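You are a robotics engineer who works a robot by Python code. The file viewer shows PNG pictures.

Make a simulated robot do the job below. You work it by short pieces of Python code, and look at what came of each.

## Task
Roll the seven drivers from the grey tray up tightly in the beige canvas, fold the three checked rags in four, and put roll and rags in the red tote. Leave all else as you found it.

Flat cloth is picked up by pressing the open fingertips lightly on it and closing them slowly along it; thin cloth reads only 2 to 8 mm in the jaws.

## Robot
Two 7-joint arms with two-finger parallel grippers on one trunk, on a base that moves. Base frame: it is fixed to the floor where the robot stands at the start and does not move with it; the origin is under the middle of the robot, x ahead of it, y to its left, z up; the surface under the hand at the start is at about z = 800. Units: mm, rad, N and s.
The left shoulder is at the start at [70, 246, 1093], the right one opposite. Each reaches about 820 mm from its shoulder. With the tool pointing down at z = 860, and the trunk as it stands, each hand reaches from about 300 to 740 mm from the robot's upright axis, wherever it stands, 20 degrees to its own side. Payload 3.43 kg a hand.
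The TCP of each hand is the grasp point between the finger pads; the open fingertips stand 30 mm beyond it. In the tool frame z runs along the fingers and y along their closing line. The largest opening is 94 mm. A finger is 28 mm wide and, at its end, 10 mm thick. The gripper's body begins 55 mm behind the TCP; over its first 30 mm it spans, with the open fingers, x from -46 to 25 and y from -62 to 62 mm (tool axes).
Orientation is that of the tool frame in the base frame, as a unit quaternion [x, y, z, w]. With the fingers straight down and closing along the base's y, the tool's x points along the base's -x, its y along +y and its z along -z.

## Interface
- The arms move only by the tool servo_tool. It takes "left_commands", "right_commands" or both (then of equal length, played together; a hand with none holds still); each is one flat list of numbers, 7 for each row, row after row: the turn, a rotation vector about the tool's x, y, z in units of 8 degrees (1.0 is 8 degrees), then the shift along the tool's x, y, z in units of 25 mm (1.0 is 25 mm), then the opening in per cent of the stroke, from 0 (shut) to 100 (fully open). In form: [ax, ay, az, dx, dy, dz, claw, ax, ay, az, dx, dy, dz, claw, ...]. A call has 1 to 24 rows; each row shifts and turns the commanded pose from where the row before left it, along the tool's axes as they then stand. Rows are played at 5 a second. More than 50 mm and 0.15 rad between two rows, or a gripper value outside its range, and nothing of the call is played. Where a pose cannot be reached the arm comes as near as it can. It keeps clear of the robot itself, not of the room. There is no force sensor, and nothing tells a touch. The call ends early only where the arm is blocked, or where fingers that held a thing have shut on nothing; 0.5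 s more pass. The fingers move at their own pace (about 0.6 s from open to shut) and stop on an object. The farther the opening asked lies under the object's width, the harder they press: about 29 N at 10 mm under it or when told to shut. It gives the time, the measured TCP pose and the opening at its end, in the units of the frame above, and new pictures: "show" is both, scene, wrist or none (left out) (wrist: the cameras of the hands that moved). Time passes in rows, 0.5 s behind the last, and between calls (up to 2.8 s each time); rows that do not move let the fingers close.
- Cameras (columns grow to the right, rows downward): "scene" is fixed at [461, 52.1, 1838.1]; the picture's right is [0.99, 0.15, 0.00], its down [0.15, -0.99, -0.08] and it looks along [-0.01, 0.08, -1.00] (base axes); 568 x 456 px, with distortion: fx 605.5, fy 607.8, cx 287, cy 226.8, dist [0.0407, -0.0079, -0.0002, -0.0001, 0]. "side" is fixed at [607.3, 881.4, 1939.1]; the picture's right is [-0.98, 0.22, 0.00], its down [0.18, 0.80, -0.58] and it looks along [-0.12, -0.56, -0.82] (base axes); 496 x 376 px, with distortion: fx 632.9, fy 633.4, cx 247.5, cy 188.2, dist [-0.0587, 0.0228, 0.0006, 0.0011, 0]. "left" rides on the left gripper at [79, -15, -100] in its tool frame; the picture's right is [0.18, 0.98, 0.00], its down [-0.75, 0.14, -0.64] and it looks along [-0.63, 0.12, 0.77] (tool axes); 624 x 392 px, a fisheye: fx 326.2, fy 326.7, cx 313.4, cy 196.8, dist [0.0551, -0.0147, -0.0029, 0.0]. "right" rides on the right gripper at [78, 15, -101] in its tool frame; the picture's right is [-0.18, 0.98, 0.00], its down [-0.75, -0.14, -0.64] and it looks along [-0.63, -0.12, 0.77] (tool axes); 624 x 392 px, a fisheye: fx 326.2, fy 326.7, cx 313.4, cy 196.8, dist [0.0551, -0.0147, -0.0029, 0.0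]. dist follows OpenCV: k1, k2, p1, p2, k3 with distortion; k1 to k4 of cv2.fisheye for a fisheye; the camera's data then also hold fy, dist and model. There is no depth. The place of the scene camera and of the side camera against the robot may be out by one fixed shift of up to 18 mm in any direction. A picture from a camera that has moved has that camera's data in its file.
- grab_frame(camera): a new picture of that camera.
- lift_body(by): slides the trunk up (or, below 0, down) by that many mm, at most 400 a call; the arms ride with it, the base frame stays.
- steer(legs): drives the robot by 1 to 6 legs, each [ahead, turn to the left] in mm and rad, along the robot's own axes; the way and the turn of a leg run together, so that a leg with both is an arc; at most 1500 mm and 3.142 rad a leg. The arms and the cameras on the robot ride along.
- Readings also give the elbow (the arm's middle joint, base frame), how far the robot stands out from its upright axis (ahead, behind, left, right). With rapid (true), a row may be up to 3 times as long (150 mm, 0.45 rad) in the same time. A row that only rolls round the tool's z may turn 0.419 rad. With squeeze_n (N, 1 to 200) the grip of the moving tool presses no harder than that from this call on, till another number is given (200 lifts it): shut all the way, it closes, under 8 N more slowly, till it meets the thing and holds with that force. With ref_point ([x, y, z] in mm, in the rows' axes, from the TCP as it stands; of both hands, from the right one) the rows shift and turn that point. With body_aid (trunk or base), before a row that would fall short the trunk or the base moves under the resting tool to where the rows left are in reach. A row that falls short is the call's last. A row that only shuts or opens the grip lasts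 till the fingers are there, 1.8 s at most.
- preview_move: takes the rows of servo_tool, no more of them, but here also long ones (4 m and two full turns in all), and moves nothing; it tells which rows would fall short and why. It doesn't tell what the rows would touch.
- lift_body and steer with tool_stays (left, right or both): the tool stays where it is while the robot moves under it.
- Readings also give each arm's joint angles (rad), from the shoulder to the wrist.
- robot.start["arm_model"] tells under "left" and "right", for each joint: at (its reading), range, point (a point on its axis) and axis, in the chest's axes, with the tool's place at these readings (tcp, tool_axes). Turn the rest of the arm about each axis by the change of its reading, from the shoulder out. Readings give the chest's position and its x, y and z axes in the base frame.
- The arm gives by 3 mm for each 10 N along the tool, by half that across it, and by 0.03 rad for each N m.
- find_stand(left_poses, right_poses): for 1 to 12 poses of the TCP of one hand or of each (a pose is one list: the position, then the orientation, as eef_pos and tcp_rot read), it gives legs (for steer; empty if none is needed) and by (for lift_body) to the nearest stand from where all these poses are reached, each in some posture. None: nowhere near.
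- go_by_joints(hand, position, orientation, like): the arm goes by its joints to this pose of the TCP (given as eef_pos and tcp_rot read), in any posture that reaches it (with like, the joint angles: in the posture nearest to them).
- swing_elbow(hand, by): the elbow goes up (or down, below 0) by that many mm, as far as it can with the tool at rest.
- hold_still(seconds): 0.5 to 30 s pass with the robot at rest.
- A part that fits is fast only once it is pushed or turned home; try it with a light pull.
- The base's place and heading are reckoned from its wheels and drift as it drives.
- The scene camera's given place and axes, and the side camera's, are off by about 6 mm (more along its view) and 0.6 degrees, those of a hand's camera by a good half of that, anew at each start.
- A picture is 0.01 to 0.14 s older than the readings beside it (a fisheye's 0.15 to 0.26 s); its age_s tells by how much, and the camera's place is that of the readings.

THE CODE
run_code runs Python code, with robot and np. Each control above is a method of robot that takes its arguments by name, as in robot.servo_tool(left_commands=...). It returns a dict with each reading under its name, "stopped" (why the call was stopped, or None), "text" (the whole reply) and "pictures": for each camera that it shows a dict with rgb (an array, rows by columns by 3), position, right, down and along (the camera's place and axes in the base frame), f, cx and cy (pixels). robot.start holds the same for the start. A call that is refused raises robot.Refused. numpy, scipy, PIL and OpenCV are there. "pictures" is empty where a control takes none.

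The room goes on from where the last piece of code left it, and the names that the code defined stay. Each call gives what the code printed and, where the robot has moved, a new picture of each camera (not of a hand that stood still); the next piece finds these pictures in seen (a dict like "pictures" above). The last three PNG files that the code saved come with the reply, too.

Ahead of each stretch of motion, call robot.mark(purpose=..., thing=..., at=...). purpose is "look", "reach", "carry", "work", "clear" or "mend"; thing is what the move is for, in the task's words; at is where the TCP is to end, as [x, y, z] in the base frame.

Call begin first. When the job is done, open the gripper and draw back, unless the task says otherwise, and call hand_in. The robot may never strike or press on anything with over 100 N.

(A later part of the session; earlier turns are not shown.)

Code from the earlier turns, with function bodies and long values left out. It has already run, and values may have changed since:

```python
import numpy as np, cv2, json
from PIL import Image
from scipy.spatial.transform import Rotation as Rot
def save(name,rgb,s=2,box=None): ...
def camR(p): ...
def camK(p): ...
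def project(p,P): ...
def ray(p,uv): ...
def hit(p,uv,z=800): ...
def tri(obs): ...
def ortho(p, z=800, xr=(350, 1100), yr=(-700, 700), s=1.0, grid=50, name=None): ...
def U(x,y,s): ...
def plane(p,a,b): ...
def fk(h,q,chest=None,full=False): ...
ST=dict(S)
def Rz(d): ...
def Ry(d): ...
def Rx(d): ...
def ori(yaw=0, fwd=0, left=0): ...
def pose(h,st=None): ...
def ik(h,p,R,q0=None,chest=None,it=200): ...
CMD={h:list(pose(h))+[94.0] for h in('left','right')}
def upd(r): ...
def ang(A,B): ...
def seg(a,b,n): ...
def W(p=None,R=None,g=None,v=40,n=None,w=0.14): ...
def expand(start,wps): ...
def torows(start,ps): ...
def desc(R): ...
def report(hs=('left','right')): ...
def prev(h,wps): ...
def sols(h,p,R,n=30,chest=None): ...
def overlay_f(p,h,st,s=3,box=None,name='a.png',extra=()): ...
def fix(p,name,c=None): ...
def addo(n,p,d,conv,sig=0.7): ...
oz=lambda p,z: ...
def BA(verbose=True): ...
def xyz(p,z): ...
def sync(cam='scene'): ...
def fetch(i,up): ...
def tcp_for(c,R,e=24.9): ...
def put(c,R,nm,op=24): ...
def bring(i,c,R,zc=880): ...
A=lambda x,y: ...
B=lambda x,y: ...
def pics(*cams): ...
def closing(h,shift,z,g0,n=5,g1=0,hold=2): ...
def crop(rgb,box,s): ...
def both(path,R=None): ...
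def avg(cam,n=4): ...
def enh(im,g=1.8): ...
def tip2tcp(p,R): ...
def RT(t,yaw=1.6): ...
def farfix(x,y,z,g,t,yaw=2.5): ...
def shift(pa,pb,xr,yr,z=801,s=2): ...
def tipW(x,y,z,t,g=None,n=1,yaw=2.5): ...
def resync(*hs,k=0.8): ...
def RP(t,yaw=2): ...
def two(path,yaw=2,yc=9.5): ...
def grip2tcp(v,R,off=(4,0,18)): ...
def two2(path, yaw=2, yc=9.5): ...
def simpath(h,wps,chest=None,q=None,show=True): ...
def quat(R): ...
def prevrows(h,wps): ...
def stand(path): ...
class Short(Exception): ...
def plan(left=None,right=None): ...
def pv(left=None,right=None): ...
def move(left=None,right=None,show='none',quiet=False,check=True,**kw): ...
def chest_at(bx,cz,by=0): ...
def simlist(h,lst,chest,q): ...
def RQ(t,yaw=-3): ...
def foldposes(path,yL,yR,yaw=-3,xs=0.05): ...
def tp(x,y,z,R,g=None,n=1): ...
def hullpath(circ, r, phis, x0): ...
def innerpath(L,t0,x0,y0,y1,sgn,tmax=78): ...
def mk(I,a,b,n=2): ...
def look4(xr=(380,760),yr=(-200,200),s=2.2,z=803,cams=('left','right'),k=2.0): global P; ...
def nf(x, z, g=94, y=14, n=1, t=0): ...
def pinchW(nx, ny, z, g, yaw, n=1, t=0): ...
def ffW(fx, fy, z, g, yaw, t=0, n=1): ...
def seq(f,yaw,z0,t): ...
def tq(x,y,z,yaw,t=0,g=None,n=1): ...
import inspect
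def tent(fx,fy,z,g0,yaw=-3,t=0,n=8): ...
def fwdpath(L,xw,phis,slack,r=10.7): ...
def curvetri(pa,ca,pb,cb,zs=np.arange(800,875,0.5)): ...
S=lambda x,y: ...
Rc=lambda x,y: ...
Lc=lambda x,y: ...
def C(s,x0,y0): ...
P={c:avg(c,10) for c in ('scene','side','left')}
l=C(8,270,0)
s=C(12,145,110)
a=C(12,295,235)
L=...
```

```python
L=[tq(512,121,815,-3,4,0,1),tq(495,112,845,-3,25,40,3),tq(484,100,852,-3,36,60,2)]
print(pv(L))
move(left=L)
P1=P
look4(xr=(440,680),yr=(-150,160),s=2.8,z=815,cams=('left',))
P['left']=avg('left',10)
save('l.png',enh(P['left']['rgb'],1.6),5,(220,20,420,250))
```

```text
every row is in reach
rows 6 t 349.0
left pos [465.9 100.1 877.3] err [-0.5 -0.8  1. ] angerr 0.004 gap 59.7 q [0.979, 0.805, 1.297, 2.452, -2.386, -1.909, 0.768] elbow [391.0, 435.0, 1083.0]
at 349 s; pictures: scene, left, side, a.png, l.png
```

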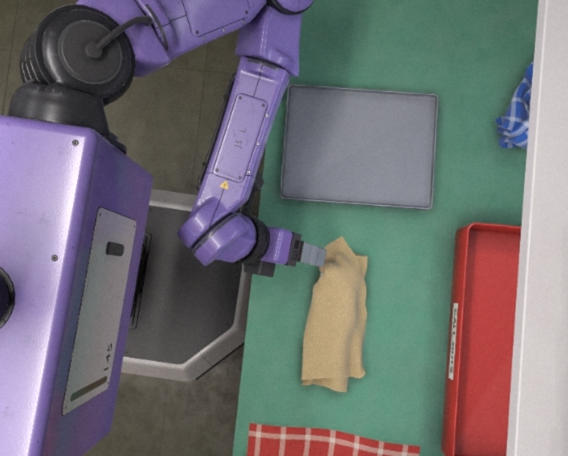

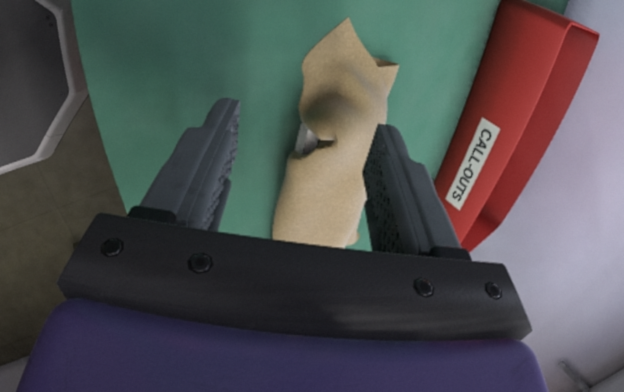

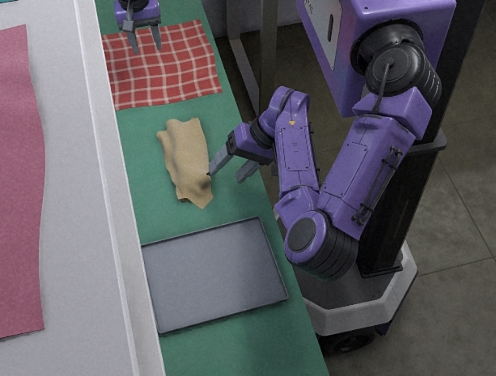

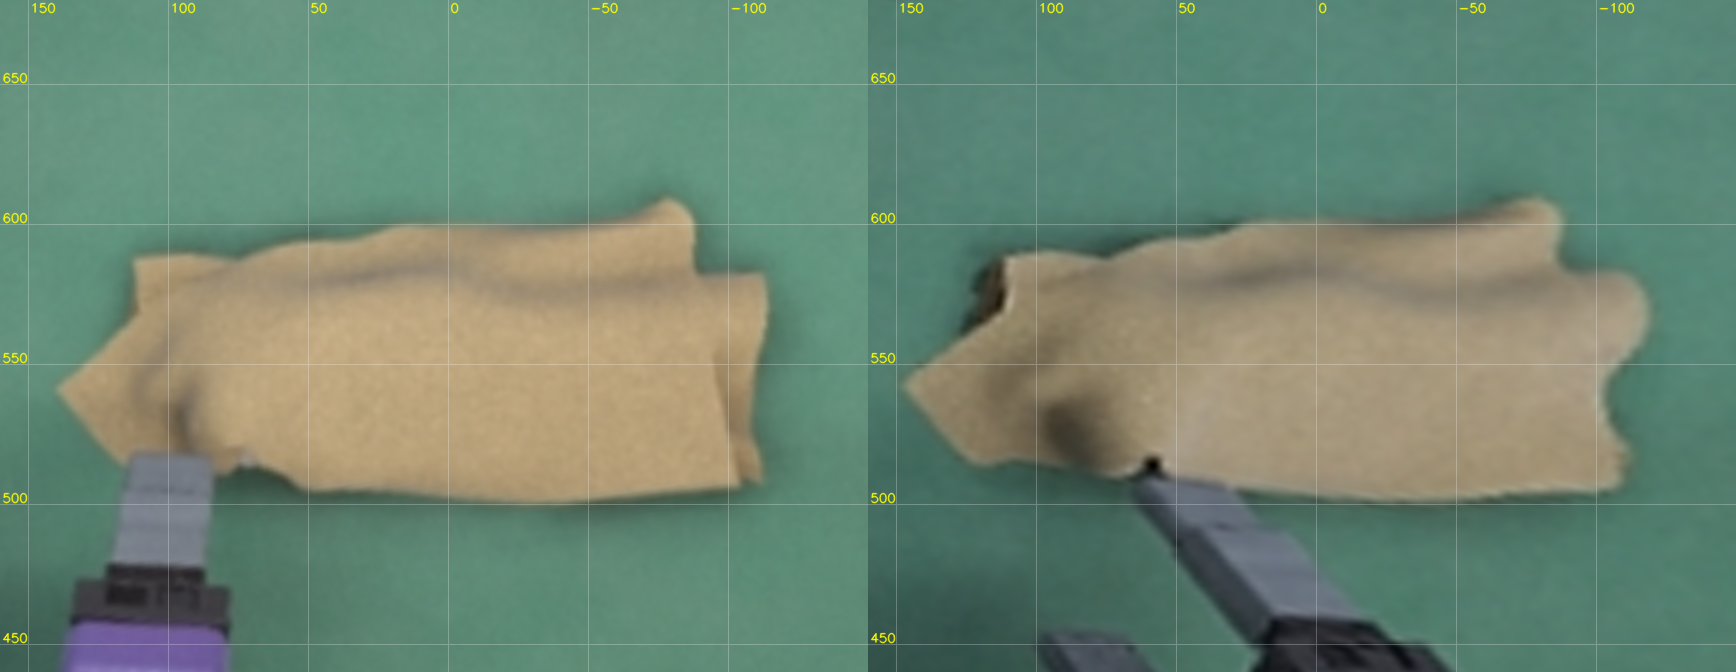

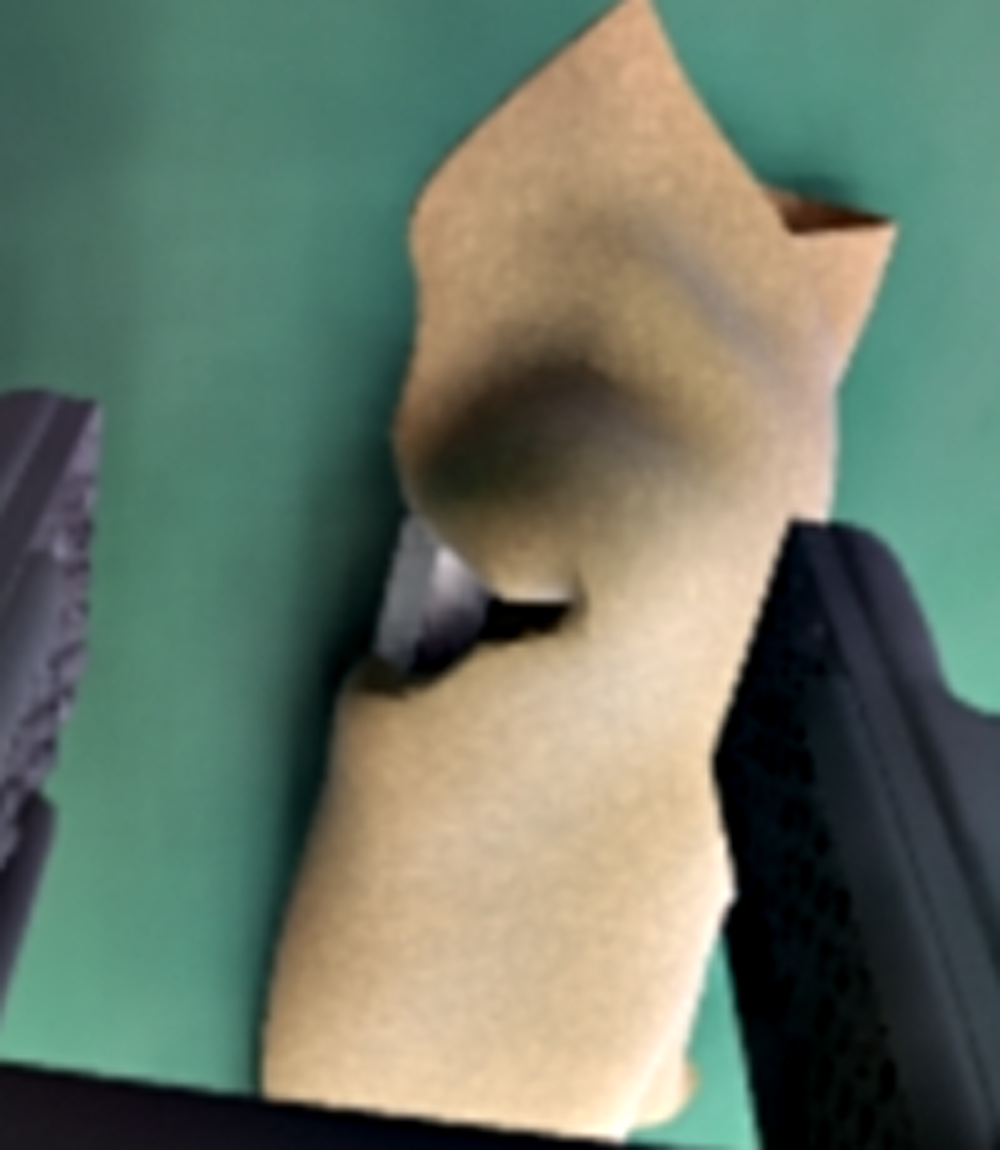

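```python
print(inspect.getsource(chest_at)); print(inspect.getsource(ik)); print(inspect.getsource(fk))
print({k:v for k,v in ST.items() if not k.startswith(('left_','right_'))})
def P7(w): return list(np.round(w['p'],1))+list(np.round(Rot.from_matrix(w['R']).as_quat(),4))
Lp=[tp(552,122,801,RQ(-15,-40)),tp(500,105,900,RQ(30,0)),tp(392,95,815,RQ(75,0))]
Rp=[tp(598,-62,801,RQ(-15,0)),tp(500,-68,900,RQ(30,0)),tp(392,-75,815,RQ(75,0))]
print(robot.find_stand(left_poses=[P7(w) for w in Lp],right_poses=[P7(w) for w in Rp])['text'])
```

```text
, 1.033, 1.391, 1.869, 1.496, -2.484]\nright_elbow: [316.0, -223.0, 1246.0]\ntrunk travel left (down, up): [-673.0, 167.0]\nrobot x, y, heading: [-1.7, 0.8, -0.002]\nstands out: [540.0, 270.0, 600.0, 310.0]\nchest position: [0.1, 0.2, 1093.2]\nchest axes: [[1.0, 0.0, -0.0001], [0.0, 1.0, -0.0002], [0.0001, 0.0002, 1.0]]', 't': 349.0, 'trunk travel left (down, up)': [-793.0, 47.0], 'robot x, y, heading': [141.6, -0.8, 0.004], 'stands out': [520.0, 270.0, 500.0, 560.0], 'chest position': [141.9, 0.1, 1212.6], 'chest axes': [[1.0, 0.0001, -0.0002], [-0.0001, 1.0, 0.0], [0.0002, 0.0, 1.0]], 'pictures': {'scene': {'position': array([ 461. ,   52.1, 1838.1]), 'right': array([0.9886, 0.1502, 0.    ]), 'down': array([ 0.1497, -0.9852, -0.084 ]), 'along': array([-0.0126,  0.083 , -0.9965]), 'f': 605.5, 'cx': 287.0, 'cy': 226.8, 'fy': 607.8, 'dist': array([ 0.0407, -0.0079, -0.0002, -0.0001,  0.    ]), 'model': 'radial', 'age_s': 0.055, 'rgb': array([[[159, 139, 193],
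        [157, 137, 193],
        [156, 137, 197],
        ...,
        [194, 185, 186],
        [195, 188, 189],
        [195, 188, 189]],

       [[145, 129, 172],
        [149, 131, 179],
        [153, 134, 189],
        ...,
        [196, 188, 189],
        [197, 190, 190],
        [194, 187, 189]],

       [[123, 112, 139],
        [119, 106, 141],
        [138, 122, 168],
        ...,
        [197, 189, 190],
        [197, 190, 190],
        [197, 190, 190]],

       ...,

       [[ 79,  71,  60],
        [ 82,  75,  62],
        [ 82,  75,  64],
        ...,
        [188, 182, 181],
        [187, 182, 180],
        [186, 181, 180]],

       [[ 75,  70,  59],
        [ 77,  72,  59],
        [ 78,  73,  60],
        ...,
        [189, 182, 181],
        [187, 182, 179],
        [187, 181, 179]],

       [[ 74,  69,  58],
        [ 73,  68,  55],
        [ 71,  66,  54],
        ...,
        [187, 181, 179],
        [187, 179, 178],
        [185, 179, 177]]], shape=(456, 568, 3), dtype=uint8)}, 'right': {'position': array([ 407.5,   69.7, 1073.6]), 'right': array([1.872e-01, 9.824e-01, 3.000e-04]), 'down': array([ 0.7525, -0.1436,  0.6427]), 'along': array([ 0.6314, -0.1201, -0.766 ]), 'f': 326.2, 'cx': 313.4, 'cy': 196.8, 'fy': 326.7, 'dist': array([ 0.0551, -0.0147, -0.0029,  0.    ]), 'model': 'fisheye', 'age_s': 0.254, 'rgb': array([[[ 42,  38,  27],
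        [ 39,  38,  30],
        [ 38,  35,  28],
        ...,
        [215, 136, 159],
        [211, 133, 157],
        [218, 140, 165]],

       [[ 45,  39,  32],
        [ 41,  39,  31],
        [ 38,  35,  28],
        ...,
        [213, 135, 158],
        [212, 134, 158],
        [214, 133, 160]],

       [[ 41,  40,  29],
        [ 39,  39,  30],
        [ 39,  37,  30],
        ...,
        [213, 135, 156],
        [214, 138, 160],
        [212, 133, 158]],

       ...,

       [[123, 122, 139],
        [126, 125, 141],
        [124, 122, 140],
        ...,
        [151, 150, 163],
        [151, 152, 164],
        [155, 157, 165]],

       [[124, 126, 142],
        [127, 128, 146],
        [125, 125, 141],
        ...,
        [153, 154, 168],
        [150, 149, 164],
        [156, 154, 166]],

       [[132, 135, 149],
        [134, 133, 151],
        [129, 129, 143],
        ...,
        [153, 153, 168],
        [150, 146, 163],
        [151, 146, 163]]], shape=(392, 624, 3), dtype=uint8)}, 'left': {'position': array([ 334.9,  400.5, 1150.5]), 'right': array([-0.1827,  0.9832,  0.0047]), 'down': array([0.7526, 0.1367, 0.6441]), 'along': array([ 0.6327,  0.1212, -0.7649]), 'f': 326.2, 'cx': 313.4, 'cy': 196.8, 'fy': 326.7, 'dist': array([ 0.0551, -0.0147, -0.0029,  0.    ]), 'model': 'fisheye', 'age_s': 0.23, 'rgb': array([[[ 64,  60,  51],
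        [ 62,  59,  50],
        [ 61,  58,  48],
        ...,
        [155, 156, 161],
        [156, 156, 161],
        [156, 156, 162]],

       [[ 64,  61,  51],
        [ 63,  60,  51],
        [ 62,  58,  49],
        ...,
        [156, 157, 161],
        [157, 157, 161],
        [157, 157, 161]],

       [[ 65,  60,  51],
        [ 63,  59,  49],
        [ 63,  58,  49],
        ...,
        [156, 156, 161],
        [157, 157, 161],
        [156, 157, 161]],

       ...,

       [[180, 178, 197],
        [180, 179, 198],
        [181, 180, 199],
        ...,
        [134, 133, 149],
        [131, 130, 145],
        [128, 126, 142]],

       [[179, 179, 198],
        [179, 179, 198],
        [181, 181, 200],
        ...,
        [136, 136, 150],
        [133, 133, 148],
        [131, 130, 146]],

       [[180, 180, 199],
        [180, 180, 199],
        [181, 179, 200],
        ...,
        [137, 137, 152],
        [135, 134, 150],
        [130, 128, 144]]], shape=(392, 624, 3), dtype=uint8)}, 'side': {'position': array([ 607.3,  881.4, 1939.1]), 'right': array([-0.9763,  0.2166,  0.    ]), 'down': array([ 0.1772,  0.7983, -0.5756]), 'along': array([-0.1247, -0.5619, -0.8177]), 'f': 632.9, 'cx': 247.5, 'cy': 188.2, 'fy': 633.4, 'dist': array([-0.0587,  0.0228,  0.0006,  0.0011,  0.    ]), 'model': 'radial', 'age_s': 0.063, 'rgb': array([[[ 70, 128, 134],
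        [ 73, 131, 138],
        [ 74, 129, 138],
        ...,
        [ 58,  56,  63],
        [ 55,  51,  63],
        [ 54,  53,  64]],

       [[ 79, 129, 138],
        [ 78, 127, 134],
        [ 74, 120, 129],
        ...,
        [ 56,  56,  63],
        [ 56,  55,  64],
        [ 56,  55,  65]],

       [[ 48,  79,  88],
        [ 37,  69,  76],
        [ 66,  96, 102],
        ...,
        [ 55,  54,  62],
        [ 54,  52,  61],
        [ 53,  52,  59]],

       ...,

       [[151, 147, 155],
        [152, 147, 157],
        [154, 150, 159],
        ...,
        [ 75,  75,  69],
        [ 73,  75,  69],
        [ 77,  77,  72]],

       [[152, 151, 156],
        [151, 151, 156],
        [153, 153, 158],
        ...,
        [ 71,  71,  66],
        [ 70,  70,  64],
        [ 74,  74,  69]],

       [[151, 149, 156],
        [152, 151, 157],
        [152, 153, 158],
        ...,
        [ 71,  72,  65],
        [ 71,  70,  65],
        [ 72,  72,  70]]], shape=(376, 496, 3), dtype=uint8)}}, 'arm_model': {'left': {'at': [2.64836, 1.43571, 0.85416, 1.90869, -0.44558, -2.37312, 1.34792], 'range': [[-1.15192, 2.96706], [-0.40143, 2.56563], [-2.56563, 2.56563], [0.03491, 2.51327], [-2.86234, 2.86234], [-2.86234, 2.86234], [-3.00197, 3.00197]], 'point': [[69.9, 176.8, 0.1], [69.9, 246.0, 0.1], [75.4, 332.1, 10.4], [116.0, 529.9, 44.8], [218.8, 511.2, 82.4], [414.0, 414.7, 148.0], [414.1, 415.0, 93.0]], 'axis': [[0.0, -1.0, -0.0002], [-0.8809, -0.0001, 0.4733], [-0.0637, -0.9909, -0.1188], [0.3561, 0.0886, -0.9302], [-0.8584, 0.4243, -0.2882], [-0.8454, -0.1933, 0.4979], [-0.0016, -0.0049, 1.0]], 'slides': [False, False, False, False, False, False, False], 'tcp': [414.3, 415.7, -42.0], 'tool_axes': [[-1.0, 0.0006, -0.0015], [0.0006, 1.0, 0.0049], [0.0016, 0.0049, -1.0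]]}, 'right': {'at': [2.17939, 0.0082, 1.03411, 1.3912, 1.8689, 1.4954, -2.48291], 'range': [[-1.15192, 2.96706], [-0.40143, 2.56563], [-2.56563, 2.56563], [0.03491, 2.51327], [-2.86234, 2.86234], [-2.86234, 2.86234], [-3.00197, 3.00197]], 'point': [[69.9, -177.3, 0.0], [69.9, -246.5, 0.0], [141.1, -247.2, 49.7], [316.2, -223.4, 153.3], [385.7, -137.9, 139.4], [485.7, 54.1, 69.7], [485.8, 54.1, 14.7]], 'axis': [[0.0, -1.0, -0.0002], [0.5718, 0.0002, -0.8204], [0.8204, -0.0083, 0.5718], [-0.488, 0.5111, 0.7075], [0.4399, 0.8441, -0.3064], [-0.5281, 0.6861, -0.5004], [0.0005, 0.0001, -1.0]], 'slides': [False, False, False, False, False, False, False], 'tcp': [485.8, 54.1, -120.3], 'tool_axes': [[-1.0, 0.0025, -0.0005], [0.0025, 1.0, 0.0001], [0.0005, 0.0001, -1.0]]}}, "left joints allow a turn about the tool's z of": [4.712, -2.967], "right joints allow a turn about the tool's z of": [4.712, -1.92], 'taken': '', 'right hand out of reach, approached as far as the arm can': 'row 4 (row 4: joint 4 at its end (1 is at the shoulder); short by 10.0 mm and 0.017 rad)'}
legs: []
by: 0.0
at 349 s; pictures: scene, side
```

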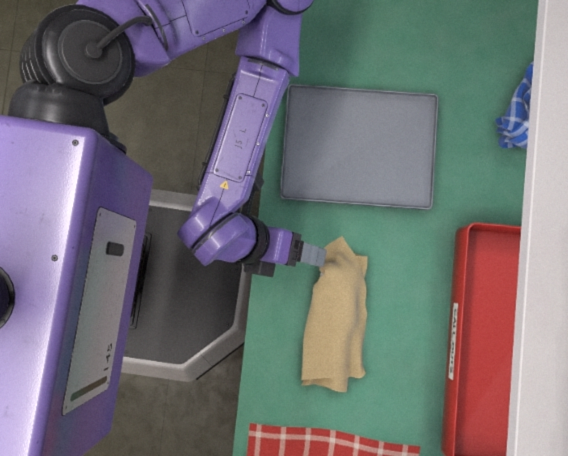

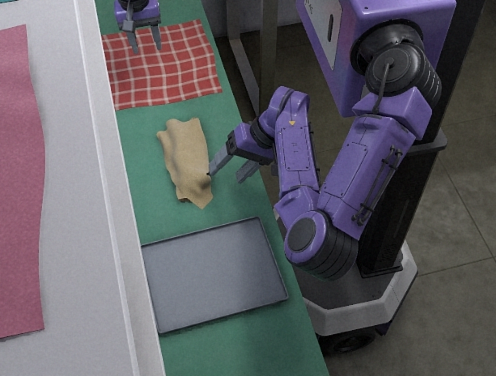

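```python
L=[tp(515,118,862,Rz(-20)@ori(-90,18),50,4),tp(552,126,845,RQ(0,45),44,4)]
Rr=[tp(598,-160,885,Rz(-45)@ori(-90,0),50,4),tp(602,-64,845,RQ(0,0),52,5)]
print(pv(L,Rr))
LL=L+[tp(552,122,801,RQ(0,45)),tp(525,110,870,RQ(20,20)),tp(470,105,880,RQ(50,5)),tp(420,100,850,RQ(70,0)),tp(392,98,815,RQ(85,0))]
RR=Rr+[tp(600,-62,801,RQ(0,0)),tp(560,-68,890,RQ(20,0)),tp(490,-72,905,RQ(50,0)),tp(425,-75,865,RQ(70,0)),tp(392,-75,815,RQ(85,0))]
for dx in (0,-100):
    ch=dict(ST);ch['chest position']=list(np.array(ST['chest position'])+[dx,0,0])
    print('dx',dx)
    sh=lambda ws:[dict(w,p=w['p']-np.array([dx,0,0])) for w in ws]
    simpath('left',sh(LL));simpath('right',sh(RR))
```

```text
every row is in reach
dx 0
left [506. 121. 891.] err 0.0 0.000 [ 1.22  0.95  1.39  2.35 -1.9  -1.51  0.06] elbow [ 391.  464. 1142.] wrist [ 451.  141. 1071.]
left [552. 126. 875.] err 0.0 0.000 [ 1.31  0.77  1.41  2.   -1.41 -1.6  -0.6 ] elbow [ 431.  427. 1150.] wrist [ 552.  126. 1065.]
left [552. 122. 831.] err 0.0 0.000 [ 1.23  0.73  1.38  1.91 -1.52 -1.52 -0.64] elbow [ 432.  417. 1129.] wrist [ 552.  122. 1021.]
left [515. 106. 898.] err 0.0 0.000 [ 1.38  0.7   1.28  2.26 -1.7  -1.82 -0.54] elbow [ 446.  410. 1158.] wrist [ 454.   84. 1077.]
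left [447. 103. 899.] err 0.0 0.000 [ 1.24  0.55  0.95  2.48 -2.18 -2.41 -0.06] elbow [ 451.  377. 1112.] wrist [ 302.   90. 1021.]
left [392. 100. 860.] err 0.0 0.000 [ 0.83  0.5   0.81  2.26 -2.58 -2.85  0.17] elbow [ 393.  367. 1020.] wrist [213. 100. 925.]
left [362.  98. 818.] err 15.7 0.084 [ 0.55  0.47  0.86  1.92 -2.86 -2.86  0.22] elbow [335. 357. 974.] wrist [173.  98. 834.]
right [ 598. -160.  915.] err 0.0 0.000 [ 1.41  0.83  1.45  1.91  0.89  1.65 -0.17] elbow [ 426. -440. 1174.] wrist [ 598. -160. 1105.]
right [602. -64. 875.] err 0.2 0.000 [1.23 0.52 1.54 1.71 0.73 1.71 0.7 ] elbow [ 463. -364. 1123.] wrist [ 602.  -64. 1065.]
right [600. -62. 831.] err 0.0 0.000 [1.15 0.49 1.52 1.64 0.69 1.63 0.72] elbow [ 458. -355. 1102.] wrist [ 600.  -62. 1021.]
right [550. -68. 918.] err 0.0 0.000 [1.3  0.65 1.45 2.17 0.34 1.76 1.04] elbow [ 450. -399. 1143.] wrist [ 485.  -68. 1097.]
right [467. -72. 924.] err 0.0 0.000 [ 1.45  0.43  0.95  2.47 -0.57  2.26  1.39] elbow [ 481. -344. 1161.] wrist [ 321.  -72. 1046.]
right [397. -75. 875.] err 23.0 0.063 [ 1.54 -0.4   0.48  2.27 -0.66  2.86  1.8 ] elbow [ 472. -121. 1178.] wrist [237. -79. 941.]
right [362. -75. 818.] err 181.3 0.526 [ 1.11 -0.4   0.02  1.99 -0.3   2.86  2.1 ] elbow [ 437. -133. 1067.] wrist [ 204. -170.  828.]
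dx -100
left [606. 121. 891.] err 0.0 0.000 [ 1.29  0.83  1.45  2.03 -1.76 -1.39 -0.2 ] elbow [ 419.  440. 1148.] wrist [ 551.  141. 1071.]
left [652. 126. 875.] err 0.0 0.000 [ 1.33  0.61  1.46  1.59 -1.31 -1.59 -0.86] elbow [ 459.  387. 1150.] wrist [ 652.  126. 1065.]
left [652. 122. 831.] err 0.0 0.000 [ 1.26  0.56  1.44  1.51 -1.39 -1.51 -0.91] elbow [ 459.  375. 1128.] wrist [ 652.  122. 1021.]
left [615. 106. 898.] err 0.0 0.000 [ 1.4   0.63  1.36  1.94 -1.67 -1.67 -0.86] elbow [ 458.  394. 1163.] wrist [ 554.   84. 1077.]
left [547. 103. 899.] err 0.0 0.000 [ 1.32  0.66  1.09  2.3  -2.35 -1.95 -0.51] elbow [ 446.  402. 1138.] wrist [ 402.   90. 1021.]
left [492. 100. 860.] err 0.0 0.000 [ 1.08  0.55  0.87  2.2  -2.77 -2.31 -0.19] elbow [ 430.  378. 1073.] wrist [313. 100. 925.]
left [462.  98. 818.] err 0.0 0.000 [ 0.86  0.42  0.8   1.91 -2.85 -2.62  0.12] elbow [ 405.  346. 1019.] wrist [273.  98. 834.]
right [ 698. -160.  915.] err 0.0 0.000 [ 1.43  0.62  1.47  1.46  0.98  1.64 -0.42] elbow [ 462. -389. 1173.] wrist [ 698. -160. 1105.]
right [702. -64. 875.] err 0.2 0.000 [1.29 0.32 1.56 1.24 0.85 1.66 0.43] elbow [ 484. -311. 1133.] wrist [ 702.  -64. 1065.]
right [700. -62. 831.] err 0.0 0.000 [1.21 0.28 1.55 1.15 0.83 1.58 0.44] elbow [ 479. -299. 1111.] wrist [ 700.  -62. 1021.]
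right [650. -68. 918.] err 0.0 0.000 [1.33 0.57 1.51 1.83 0.5  1.61 0.87] elbow [ 464. -377. 1149.] wrist [ 585.  -68. 1097.]
right [567. -72. 924.] err 0.0 0.000 [ 1.36  0.61  1.17  2.27 -0.36  1.87  1.3 ] elbow [ 457. -390. 1149.] wrist [ 421.  -72. 1046.]
right [497. -75. 875.] err 0.0 0.000 [ 1.31  0.29  0.74  2.2  -1.15  2.51  1.32] elbow [ 480. -309. 1118.] wrist [318. -75. 940.]
right [462. -75. 818.] err 0.0 0.000 [ 0.93  0.27  0.73  1.87 -1.93  2.86  0.94] elbow [ 426. -305. 1024.] wrist [273. -75. 834.]
at 349 s; pictures: scene, side
```

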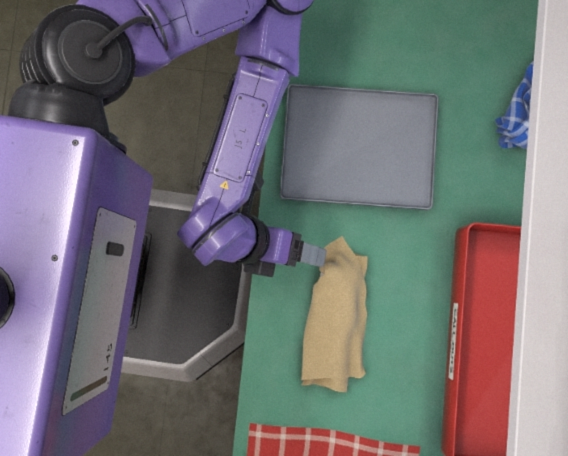

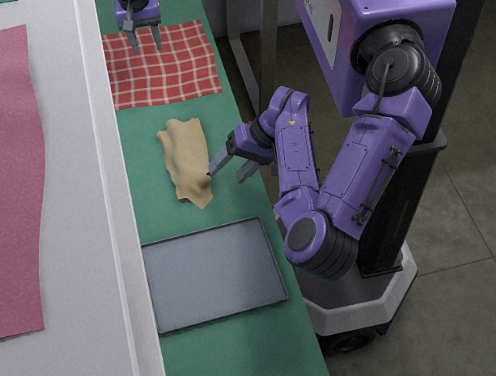

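```python
def simshift(h,wps,d):
    q=np.array(ST[h+'_joint angles']);lst=[(CMD[h][0],CMD[h][1])]+[(w['p']-np.array(d),w['R']) for w in wps]
    return simlist(h,lst,None,q)[1:]
far=lambda y:[tp(500,y,880,RQ(30,0)),tp(660,y,801,RQ(-15,0))]
for d in [(-130,0,-60),(-150,0,-90),(-150,0,-120),(-120,0,-120)]:
    print(d)
    for h,w in(('left',LL+far(85)),('right',RR+far(-75))):
        res=simshift(h,w,d);print(' ',h,[(r[0],r[2][3],r[2][4],r[2][5]) for r in res[2:]])
```

```text
(-130, 0, -60)
  left [(np.float64(0.1), 1.47, -1.27, -1.67), (np.float64(0.0), 1.9, -1.51, -1.78), (np.float64(0.1), 2.34, -2.2, -1.94), (np.float64(0.0), 2.34, -2.72, -2.24), (np.float64(0.0), 2.1, -2.85, -2.57), (np.float64(0.0), 2.13, -1.79, -1.72), (np.float64(32.6), 0.31, -1.33, -1.97)]
  right [(np.float64(0.1), 1.09, 0.89, 1.68), (np.float64(0.0), 1.76, 0.62, 1.67), (np.float64(0.0), 2.29, -0.15, 1.83), (np.float64(0.0), 2.32, -0.94, 2.4), (np.float64(0.0), 2.06, -1.86, 2.86), (np.float64(0.0), 2.11, 0.35, 1.67), (np.float64(34.4), 0.28, 1.33, 1.83)]
(-150, 0, -90)
  left [(np.float64(0.1), 1.4, -1.2, -1.75), (np.float64(0.0), 1.84, -1.43, -1.84), (np.float64(0.1), 2.33, -2.12, -1.92), (np.float64(0.0), 2.38, -2.69, -2.17), (np.float64(0.0), 2.18, -2.86, -2.5), (np.float64(0.0), 2.08, -1.72, -1.83), (np.float64(42.2), 0.17, -1.51, -2.0)]
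  right [(np.float64(0.1), 0.99, 0.92, 1.72), (np.float64(0.0), 1.69, 0.67, 1.7), (np.float64(0.0), 2.26, -0.04, 1.8), (np.float64(0.0), 2.36, -0.82, 2.3), (np.float64(0.0), 2.14, -0.86, 2.86), (np.float64(0.0), 2.06, 0.47, 1.65), (np.float64(44.4), 0.14, 1.39, 1.9)]
(-150, 0, -120)
  left [(np.float64(0.1), 1.43, -1.15, -1.83), (np.float64(0.0), 1.85, -1.35, -1.92), (np.float64(0.1), 2.36, -2.01, -1.97), (np.float64(0.0), 2.46, -2.62, -2.2), (np.float64(0.0), 2.28, -2.85, -2.51), (np.float64(0.0), 2.09, -1.62, -1.87), (np.float64(38.8), 0.21, -1.47, -2.08)]
  right [(np.float64(0.1), 1.03, 0.92, 1.78), (np.float64(0.0), 1.69, 0.7, 1.75), (np.float64(0.0), 2.28, 0.04, 1.83), (np.float64(0.0), 2.43, -0.73, 2.3), (np.float64(0.0), 2.23, -0.83, 2.86), (np.float64(0.0), 2.07, 0.48, 1.74), (np.float64(40.6), 0.18, 1.3, 1.96)]
(-120, 0, -120)
  left [(np.float64(0.1), 1.58, -1.16, -1.83), (np.float64(0.0), 1.97, -1.33, -1.96), (np.float64(0.1), 2.45, -1.97, -2.08), (np.float64(0.0), 2.51, -2.54, -2.37), (np.float64(0.0), 2.31, -2.81, -2.66), (np.float64(0.0), 2.19, -1.59, -1.8), (np.float64(18.3), 0.16, -1.24, -2.1)]
  right [(np.float64(0.1), 1.23, 0.89, 1.8), (np.float64(0.0), 1.82, 0.67, 1.79), (np.float64(0.0), 2.37, -0.0, 1.91), (np.float64(0.0), 2.48, -0.75, 2.47), (np.float64(18.2), 2.27, -0.67, 2.86), (np.float64(0.0), 2.18, 0.52, 1.72), (np.float64(19.7), 0.14, 1.48, 2.0)]
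at 349 s; pictures: none, as the robot has not moved
```

```python
robot.mark(purpose='mend',thing='beige canvas',at=[552,122,831])
r=robot.steer(legs=[[-100,0]],tool_stays='both');upd(r);print(r['stopped'],ST['robot x, y, heading'],ST['chest position'])
report();resync('left','right',k=1.0)
print(pv(L,Rr))
move(left=L,right=Rr)
P1=P
look4(xr=(440,680),yr=(-150,160),s=2.8,z=808)
```

```text
None [46.7, 1.3, 0.0] [46.0, -0.0, 1211.5]
left pos [469.2 100.9 877.3] err [ 2.8 -0.   1. ] angerr 0.003 gap 59.7 q [1.11, 0.784, 1.398, 2.22, -2.293, -1.634, 0.513] elbow [314.0, 431.0, 1106.0]
right pos [ 602.1 -258.4  940.3] err [4.5 1.7 0.4] angerr 0.007 gap 44.3 q [1.562, 0.799, 1.354, 1.449, 1.129, 1.693, -1.391] elbow [339.0, -433.0, 1203.0]
every row is in reach
rows 12 t 354.7
left pos [551.4 125.7 875. ] err [-0.6 -0.3  0. ] angerr 0.004 gap 43.7 q [1.33, 0.613, 1.468, 1.614, -1.311, -1.599, -0.841] elbow [360.0, 390.0, 1148.0]
right pos [602.3 -64.1 875. ] err [ 0.3 -0.1  0. ] angerr 0.007 gap 50.2 q [1.306, 0.337, 1.532, 1.264, 0.866, 1.649, 0.456] elbow [389.0, -313.0, 1136.0]
at 355 s; pictures: scene, right, left, side, a.png, l.png, r.png
```

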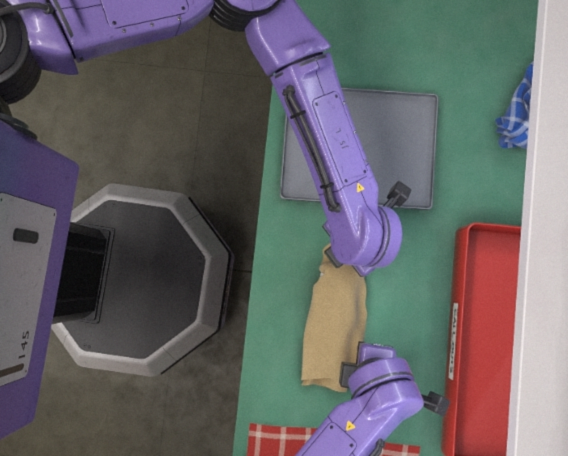

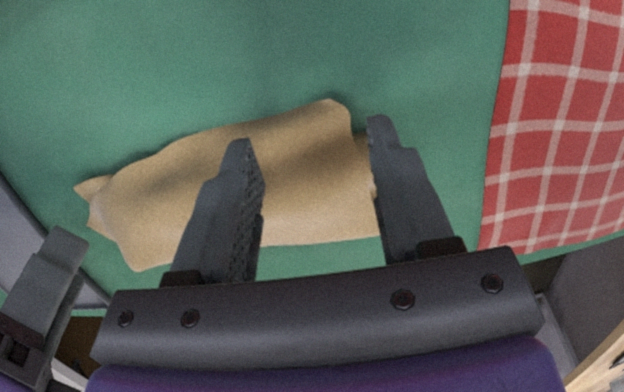

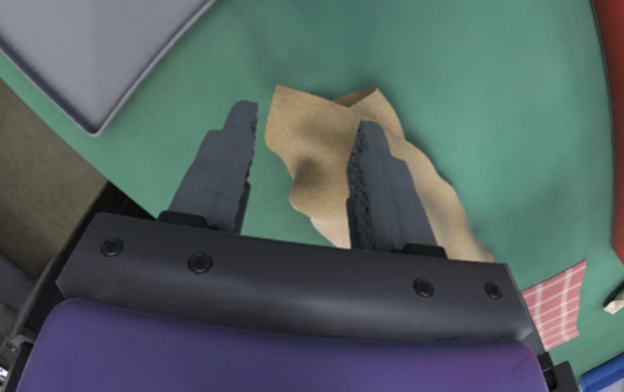

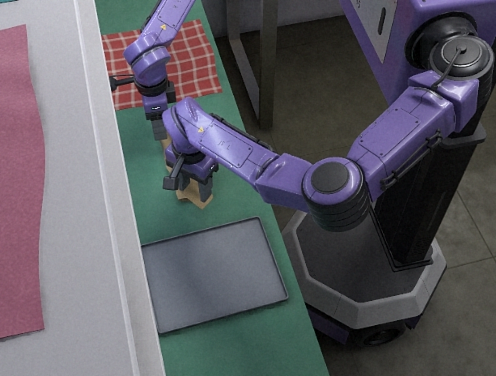

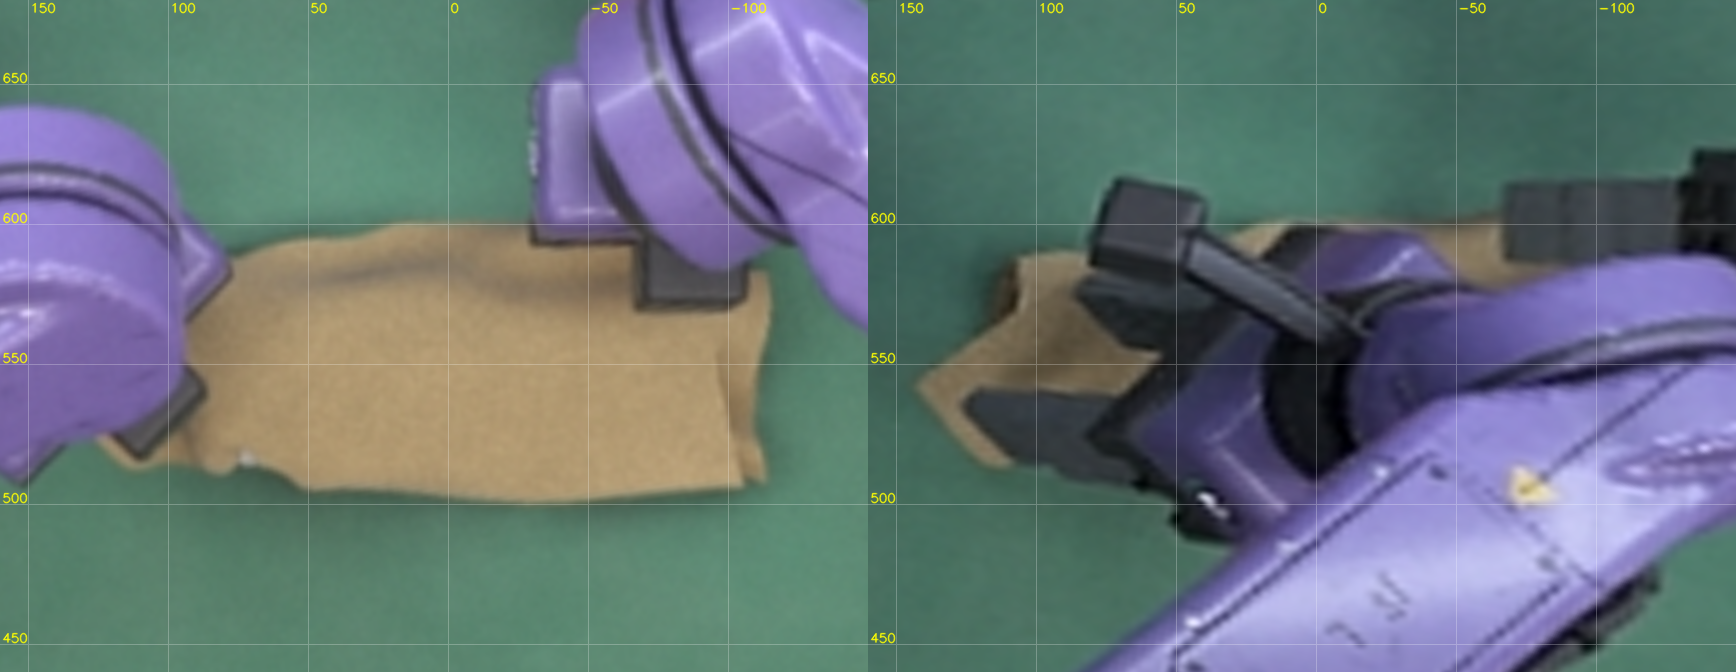

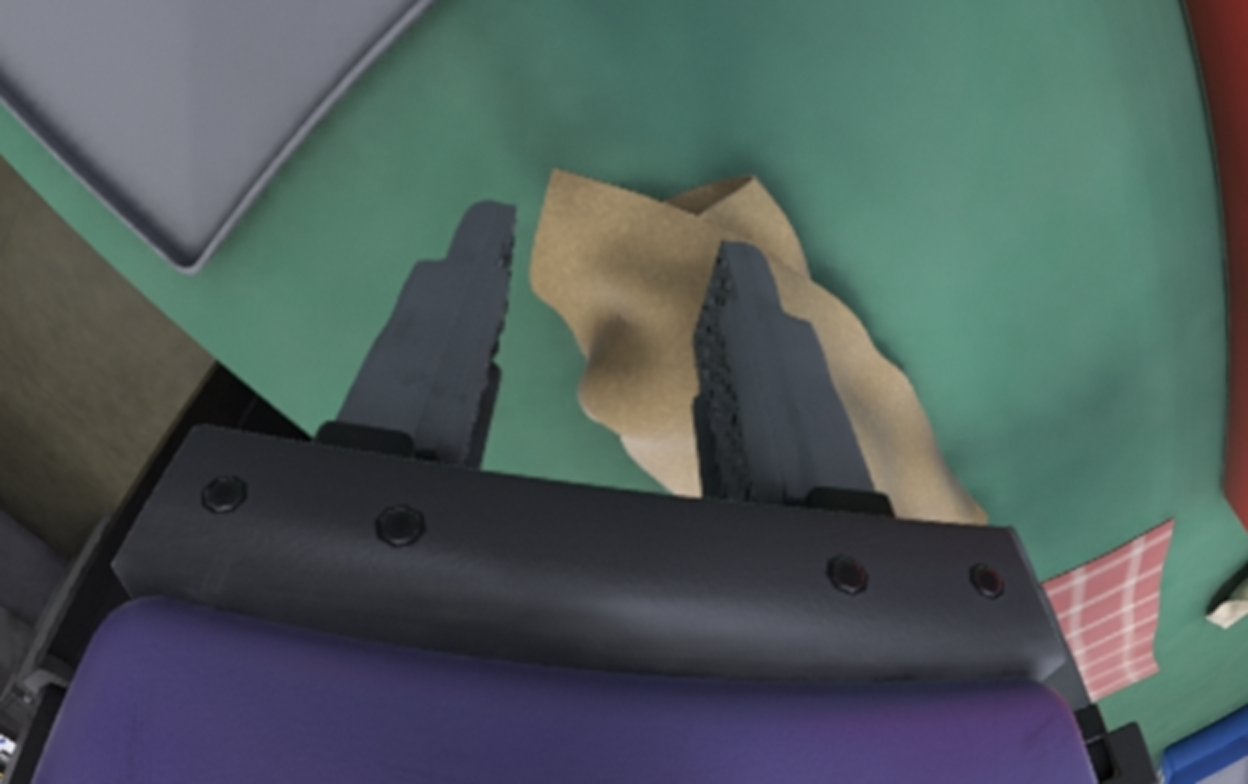

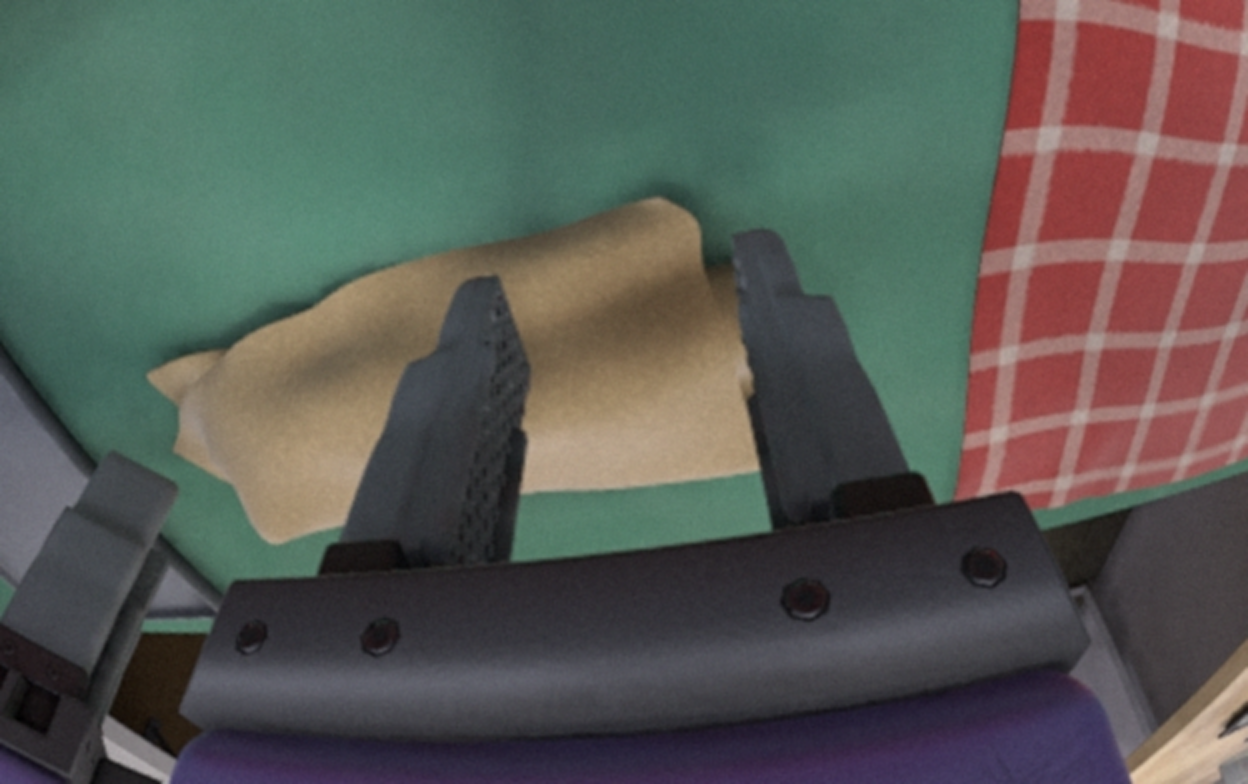

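```python
a=np.hstack([ortho(P['left'],803,(490,630),(40,170),5,grid=10),ortho(P1['scene'],803,(490,630),(40,170),5,grid=10)])
b=np.hstack([ortho(P['right'],803,(530,640),(-130,0),5,grid=10),ortho(P1['scene'],803,(530,640),(-130,0),5,grid=10)])
Image.fromarray(np.vstack([a,b])).save('a.png')
```

```text
at 355 s; pictures: a.png
```

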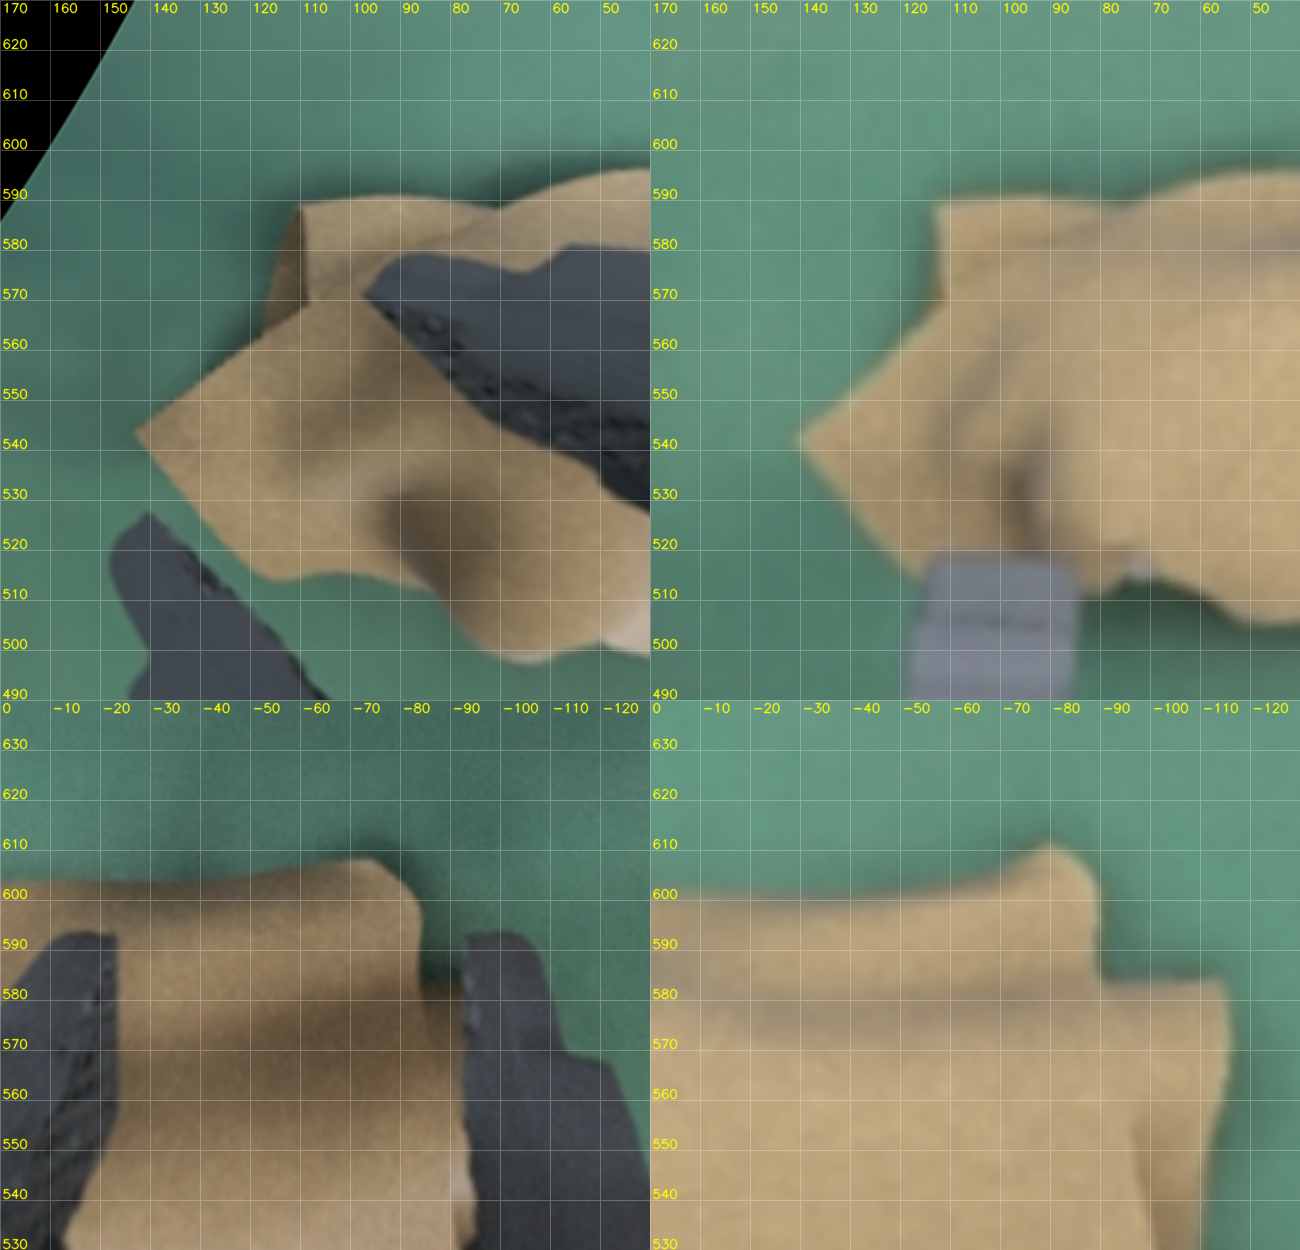

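```python
def sym(x,y,R,g0,z0=800.0,n=9,rise=0.2,shift=(0,0),pre=6):
    w=[tp(x,y,z0+pre,R,g0,4),tp(x,y,z0,R,g0,2)]
    for k,g in enumerate(np.linspace(g0,0,n+1)[1:]):
        f=(k+1)/n;w.append(tp(x+shift[0]*f,y+shift[1]*f,z0+max(0,k-3)*rise,R,g,1))
    return w+[W(n=1)]
L=[tp(543,131,830,RQ(0,75),46,3)]+sym(540,131,RQ(0,88),46,800.3)
Rr=[tp(603,-50,830,RQ(0,0),48,3)]+sym(602,-48,RQ(0,0),48,799.8)
move(left=L,right=Rr)
look4(xr=(440,680),yr=(-150,160),s=2.8,z=808)
```

```text
rows 20 t 370.9
left pos [540.1 130.6 832.1] err [ 0.1 -0.4  0.8] angerr 0.002 gap 1.9 q [1.295, 0.609, 1.389, 1.597, -1.393, -1.473, -0.131] elbow [358.0, 389.0, 1136.0]
right pos [601.7 -47.6 831.4] err [-0.3  0.4  0.6] angerr 0.006 gap 1.9 q [1.229, 0.257, 1.522, 1.148, 0.855, 1.562, 0.473] elbow [387.0, -290.0, 1113.0]
at 371 s; pictures: scene, right, left, side, a.png, l.png, r.png
```

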